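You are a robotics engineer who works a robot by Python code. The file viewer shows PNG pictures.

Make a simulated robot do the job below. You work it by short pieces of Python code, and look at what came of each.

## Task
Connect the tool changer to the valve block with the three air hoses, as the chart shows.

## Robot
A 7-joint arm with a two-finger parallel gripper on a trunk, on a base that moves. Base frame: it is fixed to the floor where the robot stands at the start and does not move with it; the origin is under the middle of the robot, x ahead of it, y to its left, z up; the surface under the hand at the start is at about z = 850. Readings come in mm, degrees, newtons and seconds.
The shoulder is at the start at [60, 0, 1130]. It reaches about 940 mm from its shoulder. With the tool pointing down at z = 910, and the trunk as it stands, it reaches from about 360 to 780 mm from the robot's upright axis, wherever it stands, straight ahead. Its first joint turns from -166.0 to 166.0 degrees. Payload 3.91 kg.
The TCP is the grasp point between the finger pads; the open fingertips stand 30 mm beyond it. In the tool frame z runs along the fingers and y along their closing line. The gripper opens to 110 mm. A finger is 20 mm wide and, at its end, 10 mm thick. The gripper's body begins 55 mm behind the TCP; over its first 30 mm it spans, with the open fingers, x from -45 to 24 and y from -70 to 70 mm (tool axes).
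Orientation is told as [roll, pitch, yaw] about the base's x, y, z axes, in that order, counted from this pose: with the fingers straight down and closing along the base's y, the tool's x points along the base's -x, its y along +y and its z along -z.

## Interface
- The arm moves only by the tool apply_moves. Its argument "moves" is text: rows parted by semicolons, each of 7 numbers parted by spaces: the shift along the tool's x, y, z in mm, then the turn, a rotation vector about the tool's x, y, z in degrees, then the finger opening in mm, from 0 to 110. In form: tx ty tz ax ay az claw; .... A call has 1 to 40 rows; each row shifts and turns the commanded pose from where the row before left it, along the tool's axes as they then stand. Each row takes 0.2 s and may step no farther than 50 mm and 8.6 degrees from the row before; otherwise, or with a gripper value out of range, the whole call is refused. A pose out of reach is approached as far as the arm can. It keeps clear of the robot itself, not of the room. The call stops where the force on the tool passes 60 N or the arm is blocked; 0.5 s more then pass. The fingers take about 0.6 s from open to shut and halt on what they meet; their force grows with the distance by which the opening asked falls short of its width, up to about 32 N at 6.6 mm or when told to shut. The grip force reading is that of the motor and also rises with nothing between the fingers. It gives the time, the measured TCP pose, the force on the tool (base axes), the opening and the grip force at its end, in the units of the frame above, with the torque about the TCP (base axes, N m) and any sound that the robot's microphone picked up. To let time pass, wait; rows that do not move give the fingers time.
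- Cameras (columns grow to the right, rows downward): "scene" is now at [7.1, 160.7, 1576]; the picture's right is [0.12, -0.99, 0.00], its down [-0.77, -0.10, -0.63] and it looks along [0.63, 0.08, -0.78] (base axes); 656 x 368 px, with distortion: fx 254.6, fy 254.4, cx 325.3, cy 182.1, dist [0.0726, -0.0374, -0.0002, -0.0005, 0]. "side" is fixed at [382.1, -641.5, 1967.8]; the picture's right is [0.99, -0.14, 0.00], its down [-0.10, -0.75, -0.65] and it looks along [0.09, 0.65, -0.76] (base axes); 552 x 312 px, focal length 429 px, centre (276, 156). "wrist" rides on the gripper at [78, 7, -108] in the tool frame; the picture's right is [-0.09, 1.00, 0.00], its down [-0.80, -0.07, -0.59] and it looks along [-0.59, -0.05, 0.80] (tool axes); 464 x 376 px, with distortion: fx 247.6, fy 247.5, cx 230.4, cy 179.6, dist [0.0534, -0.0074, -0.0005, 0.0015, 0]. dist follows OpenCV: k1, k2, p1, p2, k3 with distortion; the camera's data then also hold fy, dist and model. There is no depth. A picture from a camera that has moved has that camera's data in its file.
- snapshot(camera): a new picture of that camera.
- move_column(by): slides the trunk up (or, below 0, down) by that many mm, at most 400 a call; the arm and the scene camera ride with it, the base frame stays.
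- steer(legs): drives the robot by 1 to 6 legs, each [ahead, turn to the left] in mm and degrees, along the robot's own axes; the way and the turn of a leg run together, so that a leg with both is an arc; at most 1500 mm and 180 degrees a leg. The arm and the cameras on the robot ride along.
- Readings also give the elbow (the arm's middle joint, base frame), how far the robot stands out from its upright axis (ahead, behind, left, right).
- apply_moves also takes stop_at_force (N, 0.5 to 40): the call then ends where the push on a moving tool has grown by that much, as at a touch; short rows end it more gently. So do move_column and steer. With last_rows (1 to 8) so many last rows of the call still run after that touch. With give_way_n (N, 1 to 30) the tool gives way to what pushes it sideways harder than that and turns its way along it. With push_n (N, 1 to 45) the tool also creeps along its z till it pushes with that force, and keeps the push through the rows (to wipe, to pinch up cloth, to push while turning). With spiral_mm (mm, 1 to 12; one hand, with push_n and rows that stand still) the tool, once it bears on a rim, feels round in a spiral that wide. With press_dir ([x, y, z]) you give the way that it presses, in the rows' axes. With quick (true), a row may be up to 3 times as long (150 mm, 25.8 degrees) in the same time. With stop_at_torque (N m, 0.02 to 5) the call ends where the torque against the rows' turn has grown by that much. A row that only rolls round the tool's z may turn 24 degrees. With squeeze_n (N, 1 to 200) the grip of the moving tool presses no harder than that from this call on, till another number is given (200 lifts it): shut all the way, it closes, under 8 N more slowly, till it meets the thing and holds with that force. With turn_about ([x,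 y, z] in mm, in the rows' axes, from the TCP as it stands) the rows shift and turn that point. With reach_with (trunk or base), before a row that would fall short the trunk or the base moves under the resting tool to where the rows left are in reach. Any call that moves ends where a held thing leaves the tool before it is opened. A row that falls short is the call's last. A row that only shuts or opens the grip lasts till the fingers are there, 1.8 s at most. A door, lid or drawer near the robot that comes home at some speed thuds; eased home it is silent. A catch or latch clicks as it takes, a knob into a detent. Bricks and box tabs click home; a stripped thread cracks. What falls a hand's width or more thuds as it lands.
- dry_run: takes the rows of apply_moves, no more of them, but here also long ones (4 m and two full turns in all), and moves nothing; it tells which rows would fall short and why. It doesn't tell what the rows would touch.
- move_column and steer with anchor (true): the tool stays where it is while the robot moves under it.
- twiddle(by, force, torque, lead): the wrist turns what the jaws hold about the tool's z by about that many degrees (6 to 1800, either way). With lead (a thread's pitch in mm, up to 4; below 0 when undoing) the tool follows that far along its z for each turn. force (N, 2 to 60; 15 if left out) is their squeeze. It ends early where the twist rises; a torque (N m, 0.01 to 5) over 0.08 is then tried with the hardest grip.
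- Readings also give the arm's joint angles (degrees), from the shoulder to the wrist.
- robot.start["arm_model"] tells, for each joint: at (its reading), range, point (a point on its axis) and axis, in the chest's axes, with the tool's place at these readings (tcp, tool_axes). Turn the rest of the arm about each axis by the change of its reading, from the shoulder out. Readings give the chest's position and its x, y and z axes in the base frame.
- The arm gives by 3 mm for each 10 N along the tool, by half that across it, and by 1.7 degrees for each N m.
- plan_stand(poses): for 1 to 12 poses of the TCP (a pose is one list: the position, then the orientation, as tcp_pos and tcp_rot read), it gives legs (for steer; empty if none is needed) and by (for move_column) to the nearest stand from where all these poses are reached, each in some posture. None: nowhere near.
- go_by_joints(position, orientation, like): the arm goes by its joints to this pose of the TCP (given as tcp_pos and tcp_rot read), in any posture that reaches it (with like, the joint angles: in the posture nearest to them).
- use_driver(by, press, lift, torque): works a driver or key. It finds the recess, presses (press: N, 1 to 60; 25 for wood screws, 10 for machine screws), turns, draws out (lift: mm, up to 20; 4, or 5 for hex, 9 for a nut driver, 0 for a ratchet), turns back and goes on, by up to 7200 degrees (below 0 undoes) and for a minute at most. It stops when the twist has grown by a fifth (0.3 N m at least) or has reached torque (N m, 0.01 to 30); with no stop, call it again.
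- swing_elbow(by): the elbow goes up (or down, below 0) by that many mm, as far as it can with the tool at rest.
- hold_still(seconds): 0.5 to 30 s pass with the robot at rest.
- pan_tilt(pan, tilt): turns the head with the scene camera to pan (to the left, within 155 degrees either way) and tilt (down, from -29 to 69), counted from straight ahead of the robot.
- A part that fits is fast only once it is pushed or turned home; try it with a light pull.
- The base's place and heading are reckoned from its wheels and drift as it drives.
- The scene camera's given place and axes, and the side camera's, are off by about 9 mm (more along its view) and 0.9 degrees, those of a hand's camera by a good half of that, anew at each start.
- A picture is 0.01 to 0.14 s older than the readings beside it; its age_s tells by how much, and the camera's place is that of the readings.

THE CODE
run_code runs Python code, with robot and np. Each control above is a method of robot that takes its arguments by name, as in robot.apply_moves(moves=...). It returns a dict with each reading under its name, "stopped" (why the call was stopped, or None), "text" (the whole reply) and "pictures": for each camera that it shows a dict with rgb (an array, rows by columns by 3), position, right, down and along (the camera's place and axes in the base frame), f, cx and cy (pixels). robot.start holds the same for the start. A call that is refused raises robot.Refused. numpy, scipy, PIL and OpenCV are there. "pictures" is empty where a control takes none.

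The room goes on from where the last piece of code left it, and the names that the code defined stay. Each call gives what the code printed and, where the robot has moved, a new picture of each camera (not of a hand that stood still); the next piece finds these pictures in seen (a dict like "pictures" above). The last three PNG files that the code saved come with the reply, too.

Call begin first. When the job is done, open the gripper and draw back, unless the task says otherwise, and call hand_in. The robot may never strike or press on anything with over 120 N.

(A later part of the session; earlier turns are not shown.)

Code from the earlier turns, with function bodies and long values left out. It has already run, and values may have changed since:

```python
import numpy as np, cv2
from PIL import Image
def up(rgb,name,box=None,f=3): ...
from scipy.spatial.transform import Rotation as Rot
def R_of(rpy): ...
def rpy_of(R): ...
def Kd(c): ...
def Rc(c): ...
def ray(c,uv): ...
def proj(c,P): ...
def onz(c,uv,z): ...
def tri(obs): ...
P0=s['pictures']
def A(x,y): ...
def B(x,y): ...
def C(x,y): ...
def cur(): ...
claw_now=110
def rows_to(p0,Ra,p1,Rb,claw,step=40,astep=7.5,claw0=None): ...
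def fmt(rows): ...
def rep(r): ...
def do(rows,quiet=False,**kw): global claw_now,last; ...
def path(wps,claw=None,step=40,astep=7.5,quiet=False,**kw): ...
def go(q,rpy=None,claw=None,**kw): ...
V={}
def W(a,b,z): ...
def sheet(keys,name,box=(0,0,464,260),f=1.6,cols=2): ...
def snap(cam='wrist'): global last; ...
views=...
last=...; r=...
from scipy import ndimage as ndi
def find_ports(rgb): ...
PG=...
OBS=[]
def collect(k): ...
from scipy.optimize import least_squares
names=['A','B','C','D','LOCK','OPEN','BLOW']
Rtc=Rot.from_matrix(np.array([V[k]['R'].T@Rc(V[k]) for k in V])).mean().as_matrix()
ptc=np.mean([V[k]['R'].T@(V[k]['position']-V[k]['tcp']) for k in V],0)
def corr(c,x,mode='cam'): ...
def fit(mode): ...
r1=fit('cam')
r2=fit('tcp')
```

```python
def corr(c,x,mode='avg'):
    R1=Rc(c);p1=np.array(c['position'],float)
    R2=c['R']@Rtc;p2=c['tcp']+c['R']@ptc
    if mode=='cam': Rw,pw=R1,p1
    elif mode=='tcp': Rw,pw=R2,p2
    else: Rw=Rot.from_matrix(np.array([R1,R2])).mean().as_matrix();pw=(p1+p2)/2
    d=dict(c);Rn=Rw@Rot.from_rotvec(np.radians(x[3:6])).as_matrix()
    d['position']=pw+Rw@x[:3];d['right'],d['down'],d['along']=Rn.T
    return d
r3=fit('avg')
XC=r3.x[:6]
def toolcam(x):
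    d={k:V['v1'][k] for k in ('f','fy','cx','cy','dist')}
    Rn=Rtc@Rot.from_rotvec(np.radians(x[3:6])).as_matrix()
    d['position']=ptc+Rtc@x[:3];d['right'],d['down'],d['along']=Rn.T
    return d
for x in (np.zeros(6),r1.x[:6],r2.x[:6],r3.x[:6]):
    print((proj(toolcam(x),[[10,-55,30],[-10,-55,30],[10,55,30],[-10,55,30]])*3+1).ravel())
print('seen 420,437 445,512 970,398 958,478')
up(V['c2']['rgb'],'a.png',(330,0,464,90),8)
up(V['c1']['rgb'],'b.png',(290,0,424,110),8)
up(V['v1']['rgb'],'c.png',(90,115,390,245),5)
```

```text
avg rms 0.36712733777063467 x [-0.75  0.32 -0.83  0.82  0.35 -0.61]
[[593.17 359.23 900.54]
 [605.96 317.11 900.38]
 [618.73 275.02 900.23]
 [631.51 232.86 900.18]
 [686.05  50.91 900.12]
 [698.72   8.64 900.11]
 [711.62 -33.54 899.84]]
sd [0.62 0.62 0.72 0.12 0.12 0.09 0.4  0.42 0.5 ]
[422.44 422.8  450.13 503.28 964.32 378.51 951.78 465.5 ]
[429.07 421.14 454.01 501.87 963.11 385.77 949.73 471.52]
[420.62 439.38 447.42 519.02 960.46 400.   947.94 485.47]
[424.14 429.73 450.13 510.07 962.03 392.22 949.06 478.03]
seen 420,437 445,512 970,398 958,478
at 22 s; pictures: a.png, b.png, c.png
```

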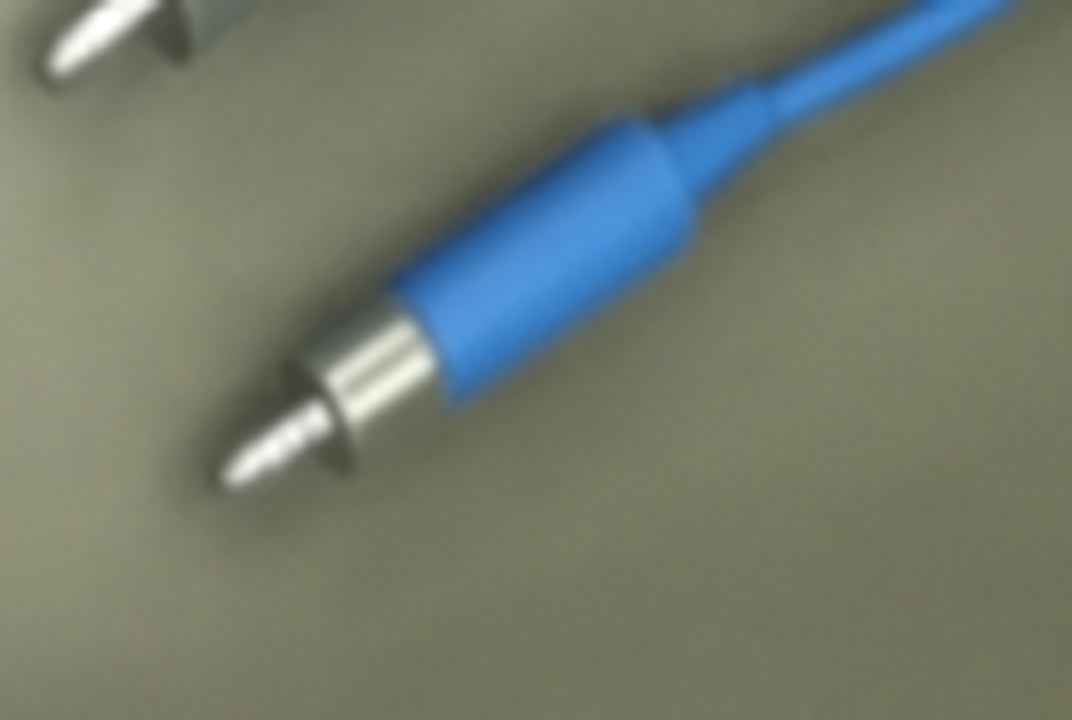

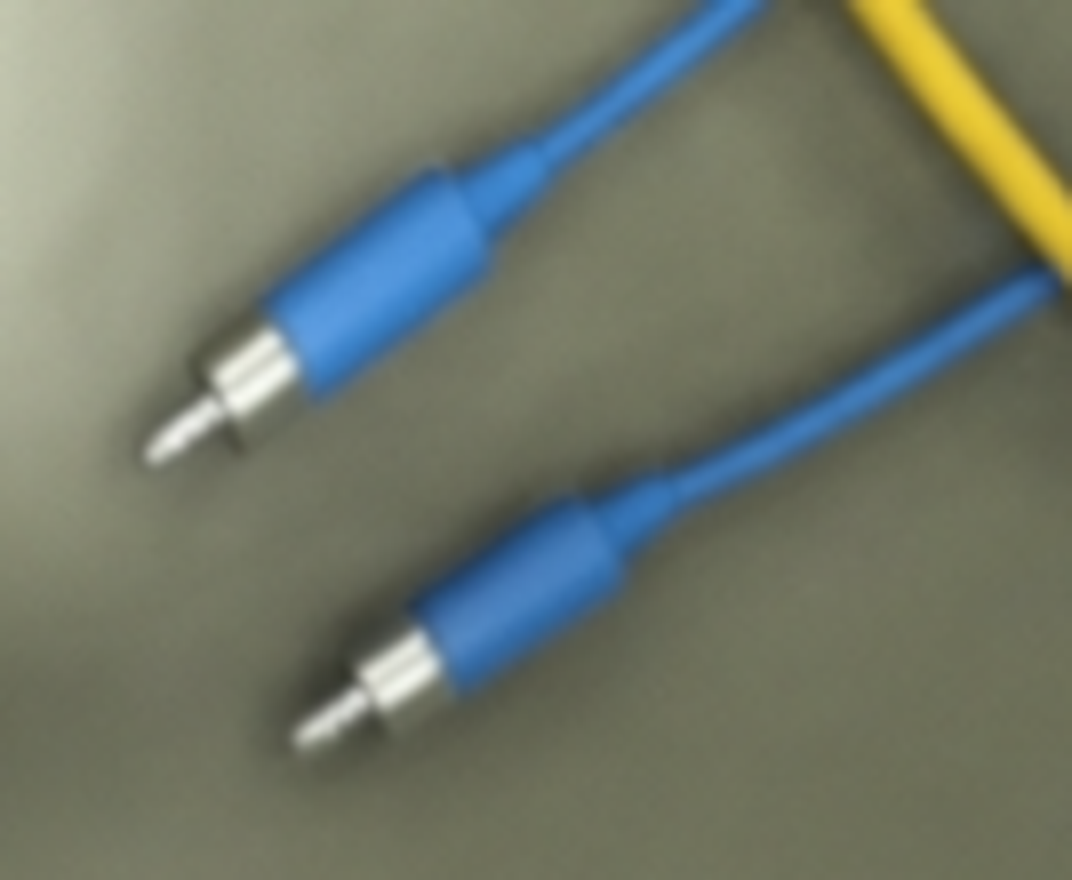

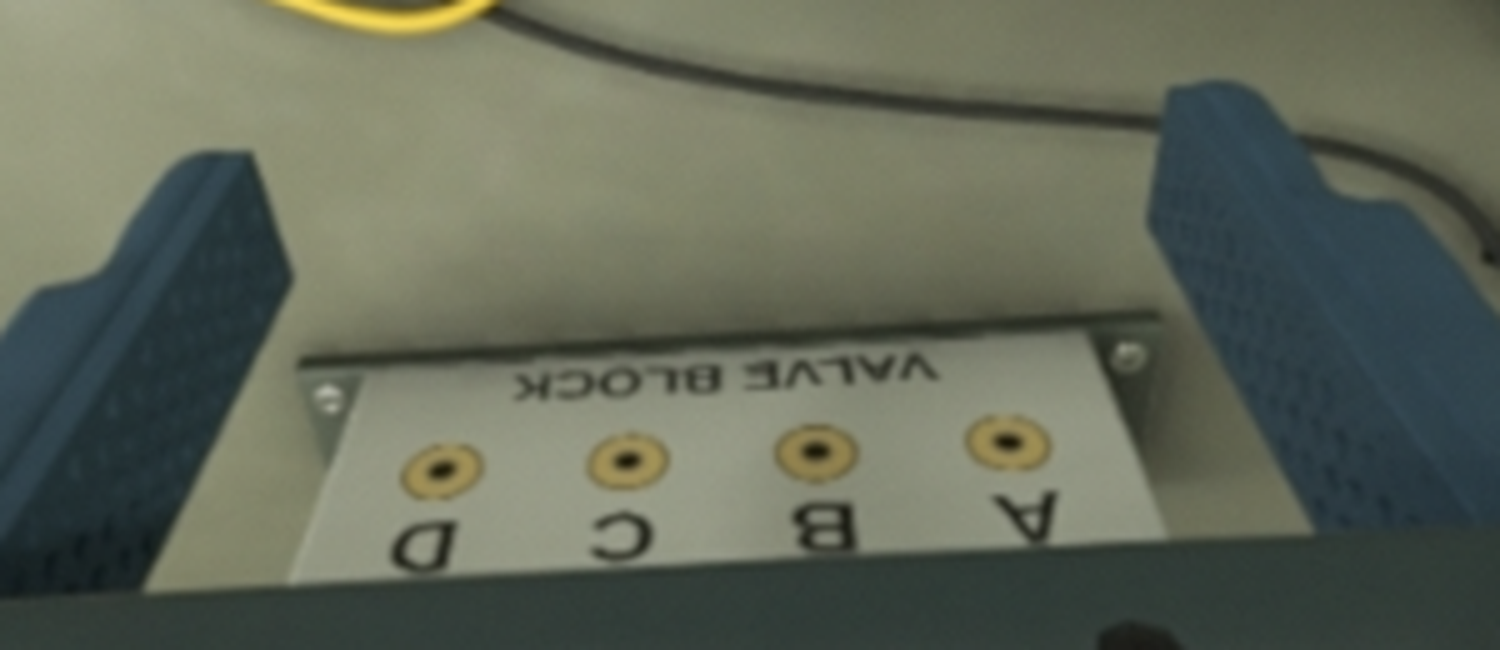

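```python
PORT={n:r3.x[6:].reshape(-1,3)[i].copy() for i,n in enumerate(names)}
d=PORT['A']-PORT['BLOW']; yaw0=np.degrees(np.arctan2(d[1],d[0]))-90; print('yaw',yaw0)
n_=np.array([np.cos(np.radians(yaw0)),np.sin(np.radians(yaw0)),0]);t_=np.array([-n_[1],n_[0],0])
O=PORT['D']*[1,1,0]
def toW(P): P=np.array(P,float); return np.array([(P-O)@n_,(P-O)@t_,P[2]])
for n in names: print(n,toW(PORT[n]))
def cc(k): return corr(V[k] if isinstance(k,str) else k,XC)
def U(box,f): return lambda x,y:(box[0]+(x+.5)/f-.5,box[1]+(y+.5)/f-.5)
ua=U((330,0),8);ub=U((290,0),8)
for nm,a,b in [('tip',(218,490),(143,466)),('collar front',(325,412),(220,402)),('body front',(425,345),(292,352)),('body rear',(665,172),(468,212)),('relief end',(772,103),(542,158))]:
    print(nm,toW(onz(cc('c2'),ua(*a),857.5)),toW(onz(cc('c1'),ub(*b),857.5)),tri([(cc('c2'),ua(*a)),(cc('c1'),ub(*b))]))
print('dia',np.linalg.norm(onz(cc('c2'),ua(388,290),857.5)-onz(cc('c2'),ua(455,408),857.5)))
def onface(c,uv,a=0):
    o,v=ray(c,uv);return o+v*(a-(o-O)@n_)/(v@n_)
print('changer top edge',toW(onface(cc('c1'),(380/1.6,349/1.6))))
print('valve top edge',toW(onface(cc('v5'),((1000-742)/1.6,(768-416)/1.6))))
for nm,a,b in [('knob',(576,715),(857,390)),('coil D',(420,505),(534,438)),('chart BL',(395,388),(345,424)),('chart TL',(533,77),None),('port D',(386,558),(539,519))]:
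    if b: print(nm,toW(tri([(P0['side'],A(*a)),(P0['scene'],B(*b))])[0]))
print('chart TL',toW(tri([(P0['side'],A(533,77)),(seen['scene'],(275,48))])[0]))
path([(W(-120,-200,1020),[0,0,yaw0]),(W(-100,120,1060),[0,15,yaw0])])
V['k1']=snap();up(V['k1']['rgb'],'a.png',(0,0,464,250),3)
```

```text
yaw 16.78173555396917
A [ -0.22 132.05 900.54]
B [ -0.14  88.03 900.38]
C [ -0.06  44.06 900.23]
D [  0.     0.   900.18]
LOCK [  -0.32 -189.95  900.12]
OPEN [  -0.4  -234.08  900.11]
BLOW [  -0.22 -278.18  899.84]
tip [ -89.91 -137.74  857.5 ] [-122.88 -160.23  857.5 ] (array([559.64,   4.21, 996.25]), [14.67, 14.67])
collar front [ -95.67 -129.68  857.5 ] [-128.66 -152.49  857.5 ] (array([557.09,  10.16, 987.67]), [15.1, 15.1])
body front [-100.33 -122.35  857.5 ] [-132.91 -145.36  857.5 ] (array([554.65,  16.47, 979.  ]), [15.32, 15.32])
body rear [-111.66 -106.26  857.5 ] [-144.36 -129.17  857.5 ] (array([546.83,  29.51, 964.39]), [16.02, 16.02])
relief end [-115.78  -99.36  857.5 ] [-148.46 -122.65  857.5 ] (array([543.45,  34.51, 960.18]), [16.22, 16.22])
dia 13.344600442222681
changer top edge [   0.   -232.23  935.79]
valve top edge [ -0.    -3.95 938.25]
knob [  25.77 -233.18  973.16]
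coil D [ 29.14  -2.37 960.74]
chart BL [ 76.72 127.77 952.93]
port D [  3.14  -1.38 906.65]
chart TL [ 166.65  124.63 1238.89]
t 24.6 pos [503.0, 316.3, 1058.5] rot [-0.1, 15.1, 16.6] F [-0.4, 0.1, -0.4] T [0.02, 0.05, -0.02] w 110.1 gf 0.1 stop None J [-33.2, 39.8, 1.0, 80.1, 4.0, 74.6, 16.0]
   > joints allow a turn about the tool's z of: [190.0, -230.0]
at 25 s; pictures: scene, wrist, side, a.png
```

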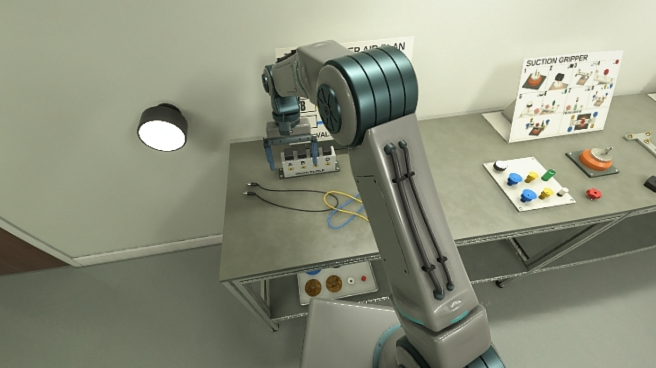

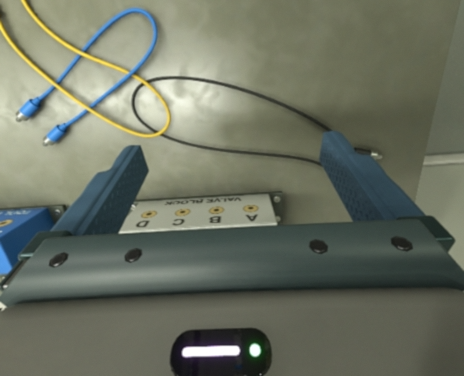

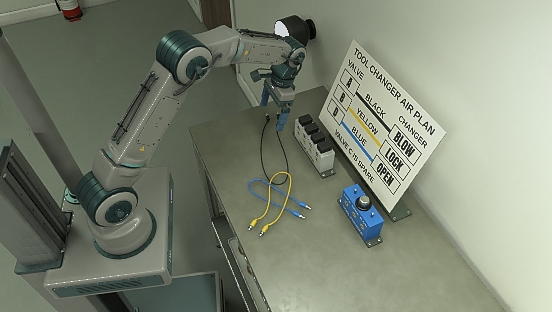

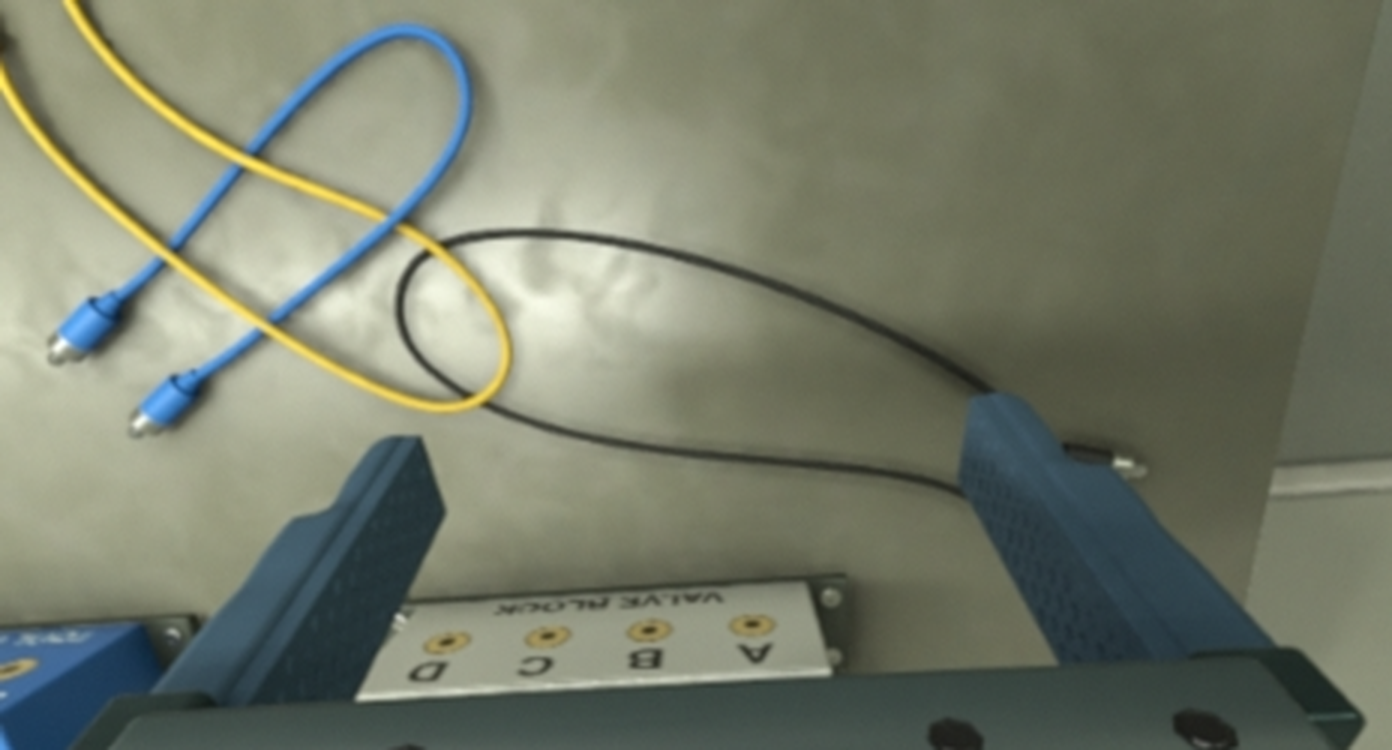

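```python
from PIL import ImageDraw
def ortho(c,name,ar=(-340,60),br=(-330,380),z=853,sc=2,grid=50):
    # up = +a, left = +b
    aa=np.arange(ar[1],ar[0],-1/sc);bb=np.arange(br[1],br[0],-1/sc)
    Bm,Am=np.meshgrid(bb,aa)
    P=O+Am[...,None]*n_+Bm[...,None]*t_+np.array([0,0,z])
    q=(P.reshape(-1,3)-c['position'])@Rc(c)
    x=q[:,0]/q[:,2];y=q[:,1]/q[:,2];K,d=Kd(c);r2=x*x+y*y
    k=1+d[0]*r2+d[1]*r2*r2
    xd=x*k+2*d[2]*x*y+d[3]*(r2+2*x*x);yd=y*k+d[2]*(r2+2*y*y)+2*d[3]*x*y
    u=K[0,0]*xd+K[0,2];v=K[1,1]*yd+K[1,2];bad=(q[:,2]<=0)|(r2>2.2);u[bad]=-99
    im=cv2.remap(c['rgb'],u.reshape(Am.shape).astype(np.float32),v.reshape(Am.shape).astype(np.float32),cv2.INTER_CUBIC)
    I=Image.fromarray(im);D=ImageDraw.Draw(I,'RGBA')
    for a in np.arange(np.ceil(ar[0]/grid)*grid,ar[1],grid):
        y=(ar[1]-a)*sc;D.line([(0,y),(I.width,y)],fill=(255,0,0,70));D.text((2,y+1),'%d'%a,fill=(255,255,255,255))
    for b in np.arange(np.ceil(br[0]/grid)*grid,br[1],grid):
        x=(br[1]-b)*sc;D.line([(x,0),(x,I.height)],fill=(255,0,0,70));D.text((x+2,2),'%d'%b,fill=(255,255,255,255))
    I.save(name);return I
go(W(-150,0,1150),[0,20,yaw0])
V['k2']=snap();ortho(cc('k2'),'a.png');ortho(cc('k1'),'b.png')
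```

```text
t 25.9 pos [487.4, 188.6, 1151.3] rot [0.5, 20.0, 16.7] F [0.3, 0.5, 0.4] T [-0.01, 0.02, -0.03] w 110.1 gf 0.1 stop None J [-23.4, 26.2, -0.9, 88.3, 2.8, 85.3, 5.1]
   > joints allow a turn about the tool's z of: [210.0, -230.0]
at 26 s; pictures: scene, wrist, side, a.png, b.png
```

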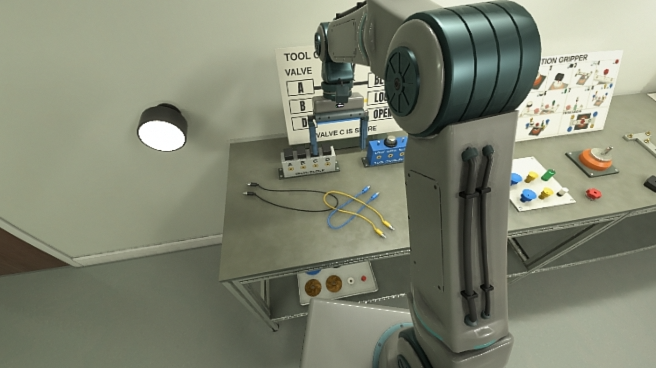

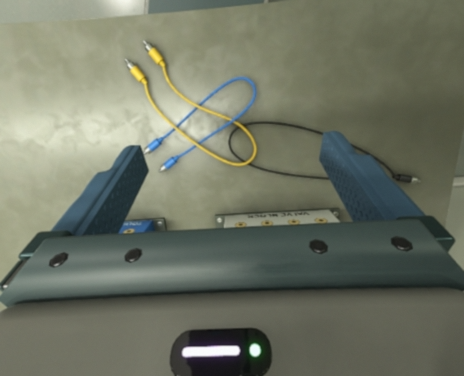

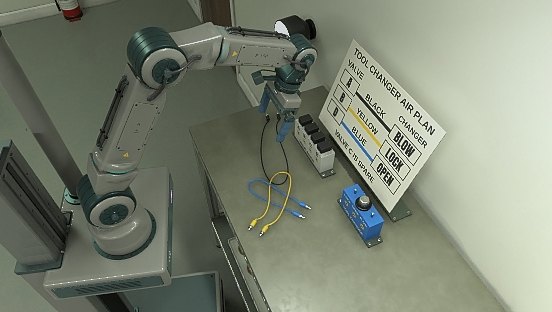

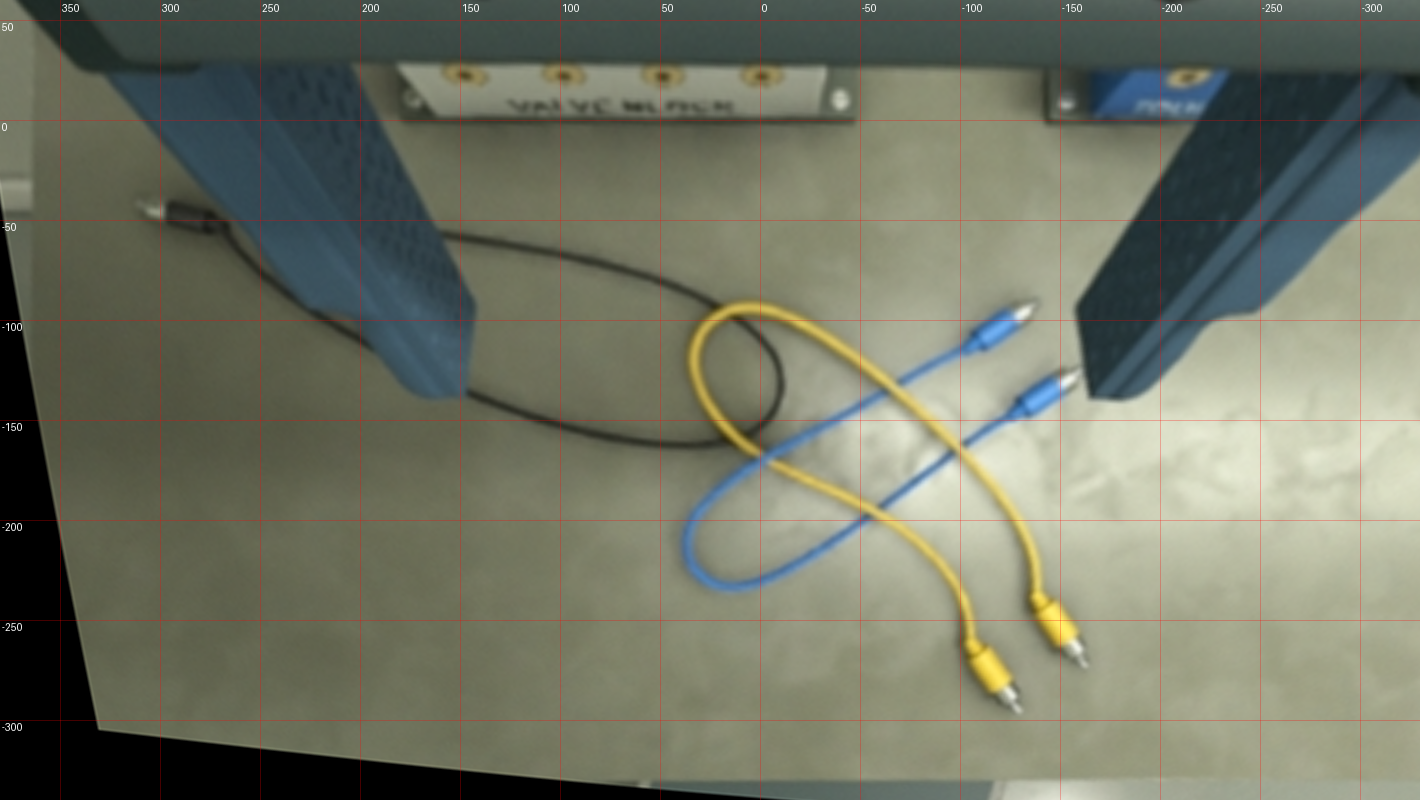

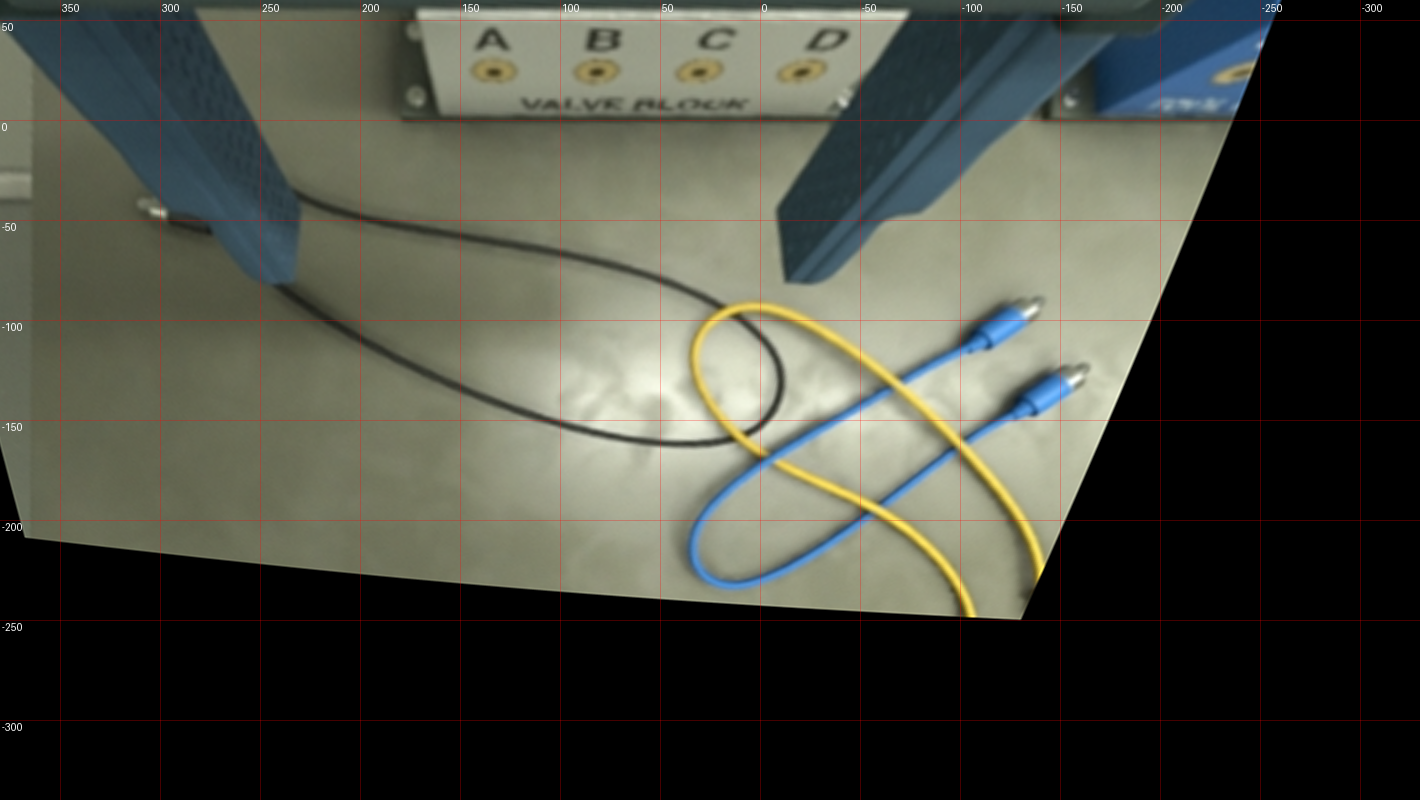

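```python
def step(dW,claw=None,quiet=True,n=1,**kw):
    # shift in block axes (a,b,z)
    p,R=cur();d=dW[0]*n_+dW[1]*t_+np.array([0,0,dW[2]])
    n=max(n,int(np.ceil(np.linalg.norm(d)/45)))
    return do([list(R.T@d/n)+[0,0,0,claw_now if claw is None else claw]]*n,quiet=quiet,**kw)
def port_offset(c,want=None):
    # true camera shift (block axes) that explains the ports' pixels
    c2=cc(c);obs=[]
    for h,_,ar in find_ports(c['rgb']):
        ds={n:np.linalg.norm(proj(c2,P)[0]-h) for n,P in PORT.items()};n=min(ds,key=ds.get)
        if ds[n]<10: obs.append((n,np.array(h)))
    def res(x): return np.concatenate([proj(c2,PORT[n]-(x[0]*n_+x[1]*t_+[0,0,x[2]]))[0]-h for n,h in obs])
    r=least_squares(res,np.zeros(3))
    return r.x,toW(c2['position'])+r.x,len(obs)
go(W(-60,65,935),[0,-15,yaw0])
tot=np.zeros(3)
for d in [(0,0,0),(0,1,0),(0,1,0),(0,1,0),(0,1,0),(0,-1,0),(0,-1,0),(0,-1,0),(0,-1,0),(0,0,-1),(0,0,-1),(0,0,-1),(0,0,1),(0,0,1),(0,0,1),(2,0,0),(2,0,0),(-2,0,0),(-2,0,0)]:
    step(d);tot+=d;c=snap();x,pc,n=port_offset(c)
    print(tot,'tcp',toW(c['tcp']),last['tcp_rot'],'campose',toW(c['position']),'vis',pc,n,last['time'])
```

```text
t 27.7 pos [557.3, 276.3, 934.9] rot [-0.4, -14.8, 17.0] F [0.6, -0.4, -0.7] T [0.06, -0.01, 0.06] w 110.1 gf 0.1 stop None J [-34.3, 41.1, -5.1, 102.3, -1.1, 22.4, 14.9]
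   > joints allow a turn about the tool's z of: [210.0, -240.0]
[0. 0. 0.] tcp [-58.69  63.8  936.4 ] [-0.3, -14.9, 17.0] campose [-160.73   71.8  1019.9 ] vis [-161.91   70.88 1021.33] 4 28.0
[0. 1. 0.] tcp [-59.18  66.35 933.8 ] [-0.3, -14.9, 17.0] campose [-161.97   73.22 1019.  ] vis [-162.54   72.6  1020.14] 4 28.6
[0. 2. 0.] tcp [-59.57  65.74 934.4 ] [-0.3, -14.9, 17.0] campose [-162.     74.17 1019.3 ] vis [-162.61   72.75 1020.85] 4 28.9
[0. 3. 0.] tcp [-59.1  68.  934.6] [-0.3, -14.9, 17.0] campose [-162.02   76.16 1020.4 ] vis [-162.02   75.04 1019.92] 4 29.6
[0. 4. 0.] tcp [-59.11  69.36 933.9 ] [-0.3, -14.9, 17.0] campose [-160.94   76.98 1019.7 ] vis [-162.11   75.94 1019.94] 4 30.0
[0. 3. 0.] tcp [-58.8   69.68 932.7 ] [-0.3, -14.9, 17.0] campose [-160.93   75.62 1019.3 ] vis [-162.1    74.93 1019.64] 4 30.5
[0. 2. 0.] tcp [-60.52  66.75 934.2 ] [-0.3, -14.9, 17.0] campose [-162.36   74.7  1020.  ] vis [-163.16   74.19 1019.64] 4 31.0
[0. 1. 0.] tcp [-60.64  66.69 934.1 ] [-0.3, -14.9, 17.0] campose [-163.11   74.3  1018.7 ] vis [-163.15   73.42 1019.45] 4 31.5
[0. 0. 0.] tcp [-60.71  66.81 934.1 ] [-0.3, -14.9, 17.0] campose [-163.2    74.32 1018.6 ] vis [-163.19   73.46 1019.39] 4 31.8
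[ 0.  0. -1.] tcp [-60.71  66.81 934.1 ] [-0.3, -14.9, 17.0] campose [-163.18   74.42 1018.6 ] vis [-163.19   73.48 1019.39] 4 32.1
[ 0.  0. -2.] tcp [-59.35  66.82 932.3 ] [-0.3, -14.9, 17.0] campose [-162.19   74.23 1016.8 ] vis [-162.97   73.7  1017.13] 4 32.6
[ 0.  0. -3.] tcp [-60.82  67.47 931.1 ] [-0.3, -14.9, 17.0] campose [-163.07   74.07 1015.4 ] vis [-162.96   73.83 1016.2 ] 4 33.1
[ 0.  0. -2.] tcp [-61.53  66.85 932.5 ] [-0.3, -14.9, 17.0] campose [-163.     73.95 1017.1 ] vis [-163.72   73.19 1017.61] 4 33.8
[ 0.  0. -1.] tcp [-59.79  66.74 933.2 ] [-0.3, -14.9, 17.0] campose [-162.86   73.38 1018.  ] vis [-162.86   73.32 1018.73] 4 34.2
[0. 0. 0.] tcp [-59.69  66.71 933.3 ] [-0.3, -14.9, 17.0] campose [-162.76   73.36 1018.  ] vis [-162.77   73.3  1018.76] 4 34.5
[2. 0. 0.] tcp [-58.76  64.97 932.7 ] [-0.3, -14.9, 17.0] campose [-160.89   71.95 1017.6 ] vis [-161.79   72.18 1018.6 ] 4 35.0
[4. 0. 0.] tcp [-56.42  66.14 935.  ] [-0.3, -14.9, 17.0] campose [-158.96   74.19 1019.1 ] vis [-159.53   73.15 1019.5 ] 4 35.5
[2. 0. 0.] tcp [-58.72  66.84 932.8 ] [-0.3, -14.9, 17.0] campose [-160.55   74.46 1018.8 ] vis [-161.95   73.76 1019.2 ] 4 36.1
[0. 0. 0.] tcp [-60.73  65.35 935.6 ] [-0.3, -14.9, 17.0] campose [-162.6   73.2 1019.4] vis [-163.54   72.92 1020.43] 4 36.5
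at 37 s; pictures: scene, wrist, side
```

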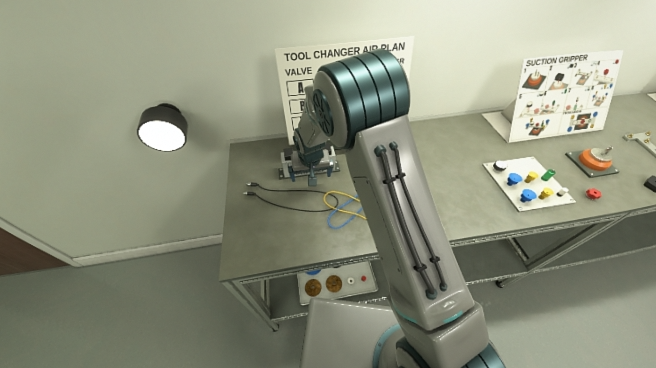

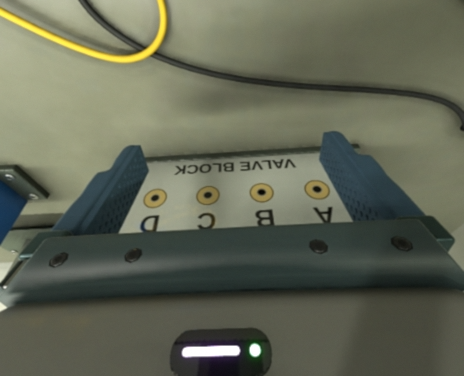

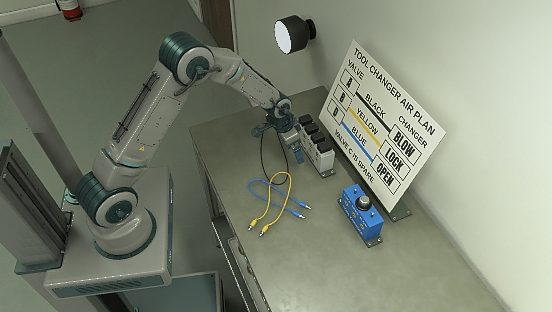

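```python
def Rw(yawW,pitch=0,roll=0): return R_of([roll,pitch,yaw0+yawW])
def goW(a,b,z,yawW=None,pitch=0,claw=None,**kw):
    r=go(W(a,b,z),None if yawW is None else Rw(yawW,pitch),claw,**kw); print('  W',toW(r['tcp_pos']));return r
goW(-120,65,960,0,0,claw=30)
goW(-158,75,910,82,0,claw=30)
c=snap();V['g']=c;up(c['rgb'],'a.png',(100,60,364,250),4)
print(proj(toolcam(XC),[[0,0,30],[0,0,57]]))
```

```text
t 37.6 pos [497.5, 262.5, 955.3] rot [-0.2, -0.1, 16.9] F [-0.2, -0.1, 0.1] T [-0.02, 0.03, 0.0] w 30.2 gf 0.1 stop None J [-32.3, 37.3, -1.5, 103.6, 1.2, 39.1, 13.3]
   > joints allow a turn about the tool's z of: [210.0, -230.0]
  W [-119.75   67.07  955.3 ]
t 40.2 pos [457.7, 258.6, 913.5] rot [0.1, -0.1, 98.7] F [0.8, 0.3, -0.2] T [-0.01, -0.01, 0.02] w 30.2 gf 0.0 stop None J [-18.7, 40.1, 18.0, 111.3, -22.0, 31.8, -47.1]
   > joints allow a turn about the tool's z of: [290.0, -160.0]
  W [-158.98   74.83  913.5 ]
[[230.29 151.33]
 [230.36 133.1 ]]
at 40 s; pictures: scene, wrist, side, a.png
```

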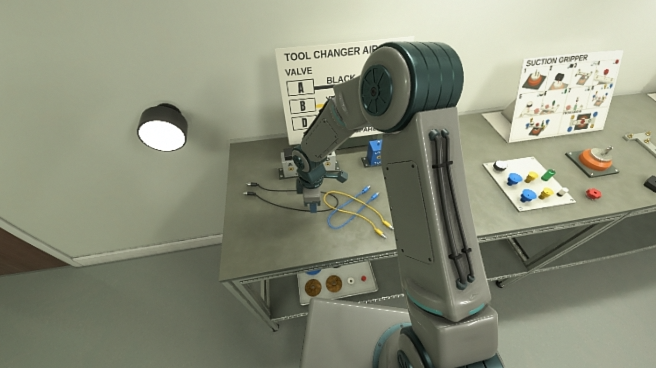

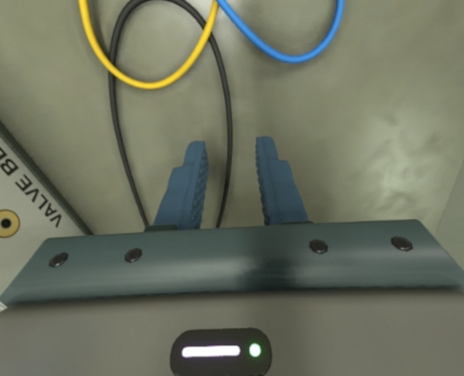

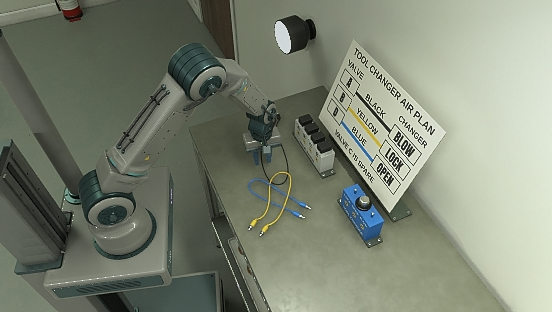

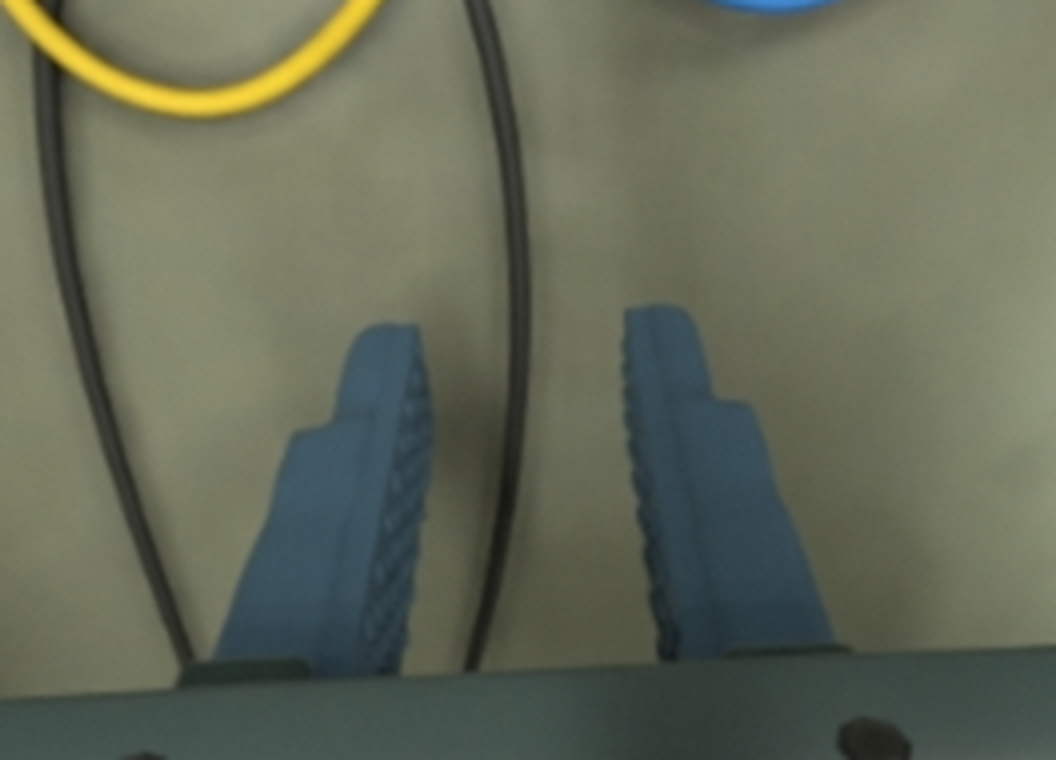

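```python
step((0,0,-22),quiet=False)
r=step((0,0,-18),n=12,quiet=False,stop_at_force=3)
c=snap();print(toW(c['position']), 'tcp from cam',toW(c['position']-c['R']@ptc))
```

```text
t 40.9 pos [456.3, 257.6, 889.6] rot [0.1, -0.1, 98.7] F [-0.4, 0.2, 0.3] T [-0.01, 0.01, 0.03] w 30.2 gf 0.0 stop None J [-19.8, 42.8, 16.6, 111.4, -23.2, 29.1, -46.1]
   > joints allow a turn about the tool's z of: [290.0, -160.0]
t 43.2 pos [458.5, 258.5, 879.5] rot [0.1, -0.1, 98.7] F [0.0, 1.1, 0.5] T [0.05, -0.02, 0.0] w 30.2 gf 0.3 stop stopped in row 9: the force on the tool changed by as much as was asked; the commanded pose now lies on the row's line, as far along as the tool got J [-20.2, 44.1, 15.9, 111.0, -23.7, 28.1, -45.8]
   > joints allow a turn about the tool's z of: [290.0, -160.0]
   > stopped in row 9: the force on the tool changed by as much as was asked; the commanded pose now lies on the row's line, as far along as the tool got
[-175.52   -2.18  988.4 ] tcp from cam [-158.    73.5  880. ]
at 43 s; pictures: scene, wrist, side
```

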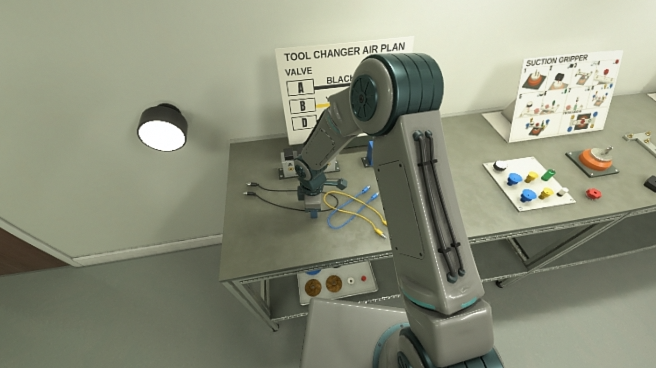

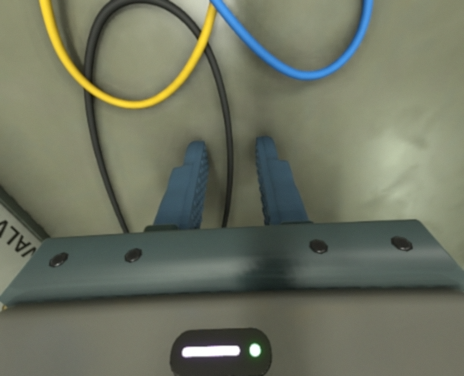

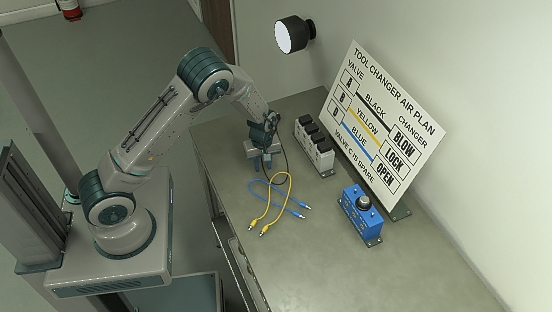

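```python
step((0,0,0.7))
r=do([[0,0,0,0,0,0,0]],squeeze_n=12)
step((0,0,4))
r=path([(W(-172,140,885),Rw(72))],step=10)
V['g']=snap()
```

```text
t 45.5 pos [458.2, 258.6, 880.2] rot [0.1, -0.1, 98.7] F [-0.3, -0.5, 0.0] T [0.0, 0.01, -0.03] w 3.3 gf 11.7 stop None J [-20.1, 43.9, 16.0, 111.1, -23.7, 28.1, -45.8]
   > mean force: [0.19, 0.07, -0.16]
   > joints allow a turn about the tool's z of: [290.0, -160.0]
t 47.9 pos [426.4, 317.8, 885.3] rot [0.1, 0.1, 89.0] F [0.1, 0.4, 0.7] T [0.01, 0.04, 0.02] w 3.3 gf 11.3 stop None J [-30.3, 44.1, 13.6, 108.7, -19.5, 29.6, -31.7]
   > joints allow a turn about the tool's z of: [270.0, -180.0]
at 48 s; pictures: scene, wrist, side
```

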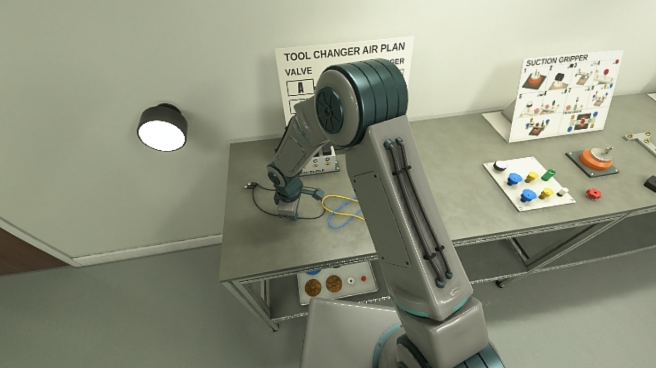

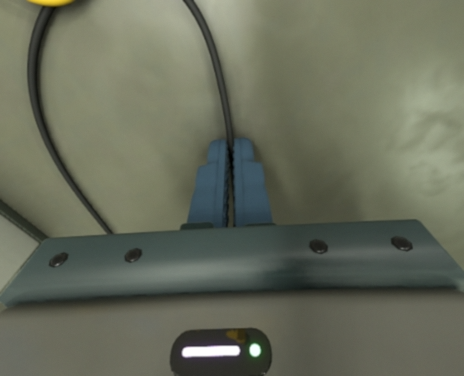

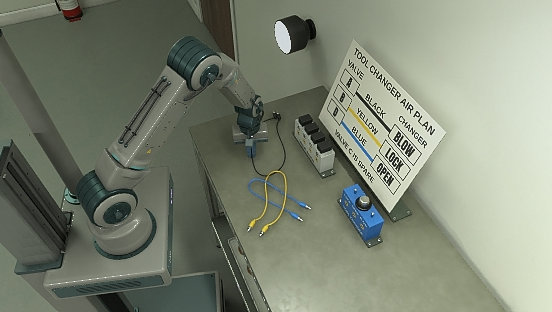

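```python
r=path([(W(-225,225,885),Rw(50)),(W(-262,280,885),Rw(35))],step=12)
V['g']=snap()
up(robot.snapshot(camera='side')['pictures']['side']['rgb'],'a.png',(180,80,400,260),5)
```

```text
t 51.5 pos [300.4, 427.8, 884.0] rot [0.1, -0.2, 51.8] F [0.2, -0.6, -0.1] T [0.01, 0.01, 0.0] w 3.3 gf 11.8 stop None J [-57.9, 43.6, 3.5, 108.1, -4.9, 28.2, 12.8]
   > joints allow a turn about the tool's z of: [210.0, -230.0]
at 52 s; pictures: scene, wrist, side, a.png
```

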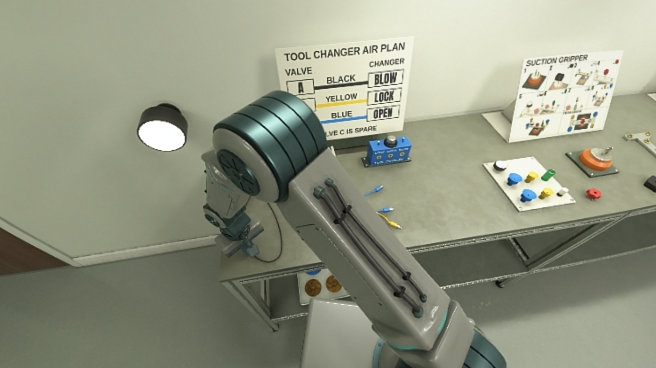

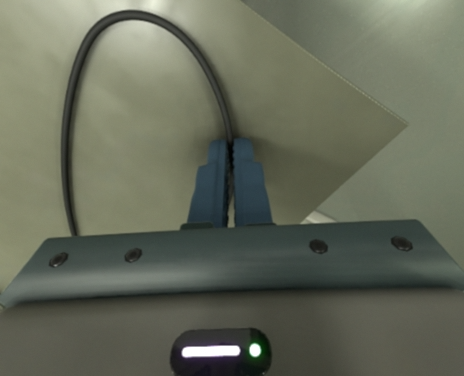

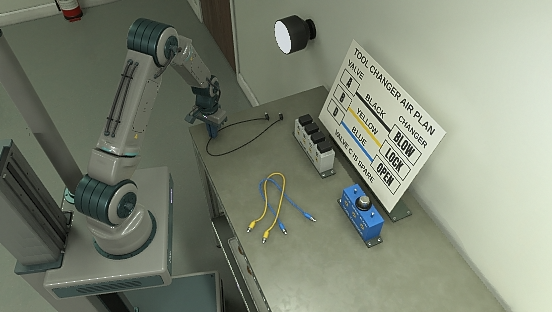

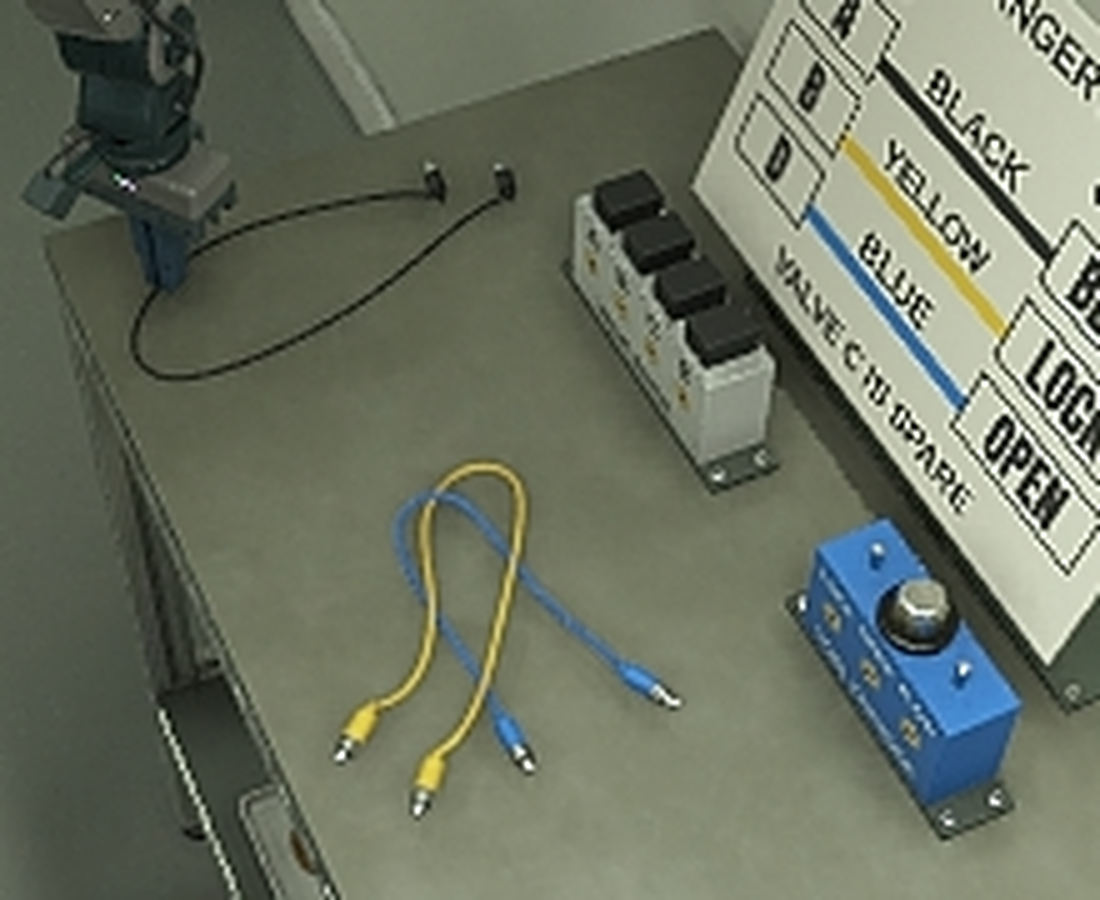

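```python
step((0,0,-3))
do([[0,0,0,0,0,0,20]],quiet=True)
step((0,0,70))
go(W(-150,-60,1100),Rw(0,20),claw=110)
V['k3']=snap();ortho(cc('k3'),'a.png')
```

```text
t 58.8 pos [509.5, 132.6, 1100.8] rot [0.0, 20.0, 16.5] F [0.5, 0.3, -0.9] T [-0.02, 0.03, 0.02] w 110.0 gf 0.1 stop None J [-21.2, 29.5, -6.7, 91.8, 2.7, 79.0, -2.7]
   > joints allow a turn about the tool's z of: [220.0, -220.0]
at 59 s; pictures: scene, wrist, side, a.png
```

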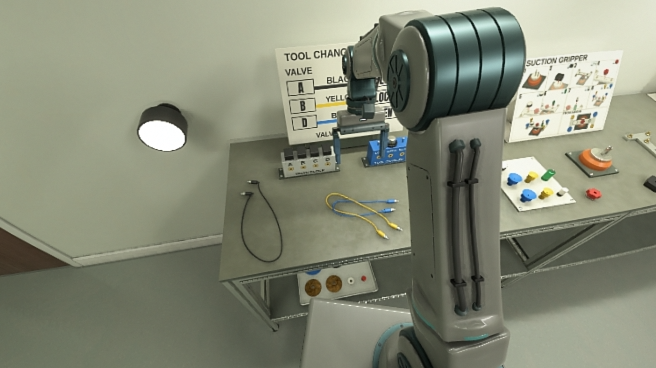

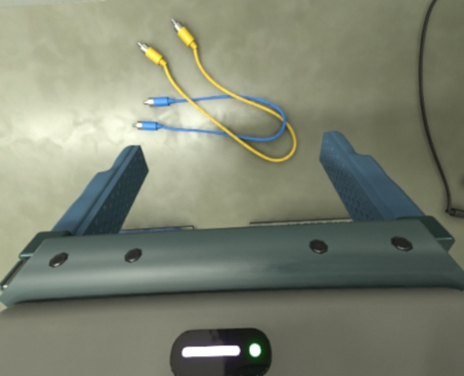

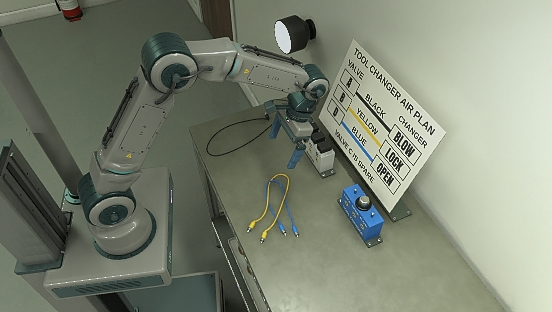

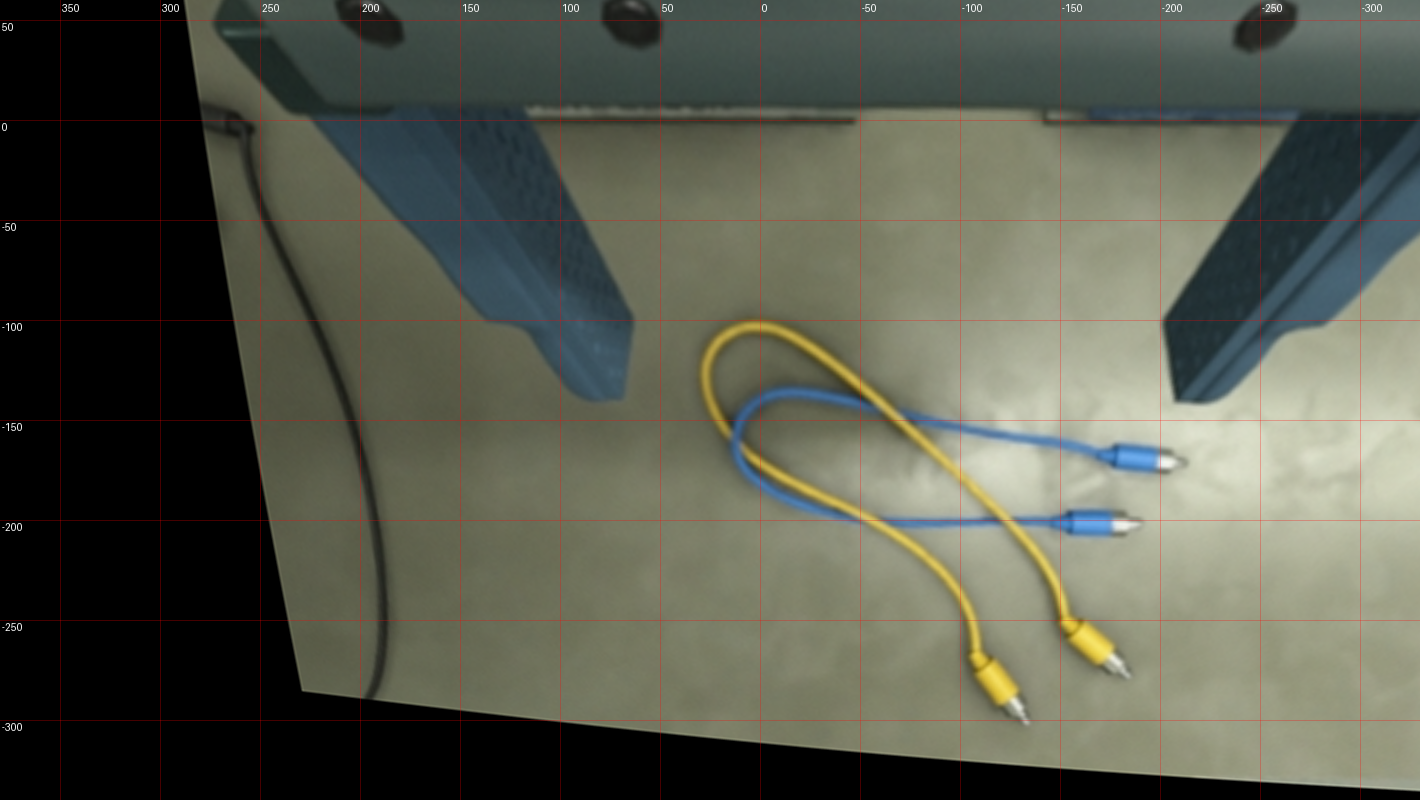

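```python
last=robot.hold_still(seconds=5)
V['k4']=snap();ortho(cc('k4'),'a.png')
```

```text
at 67 s; pictures: scene, wrist, side, a.png
```

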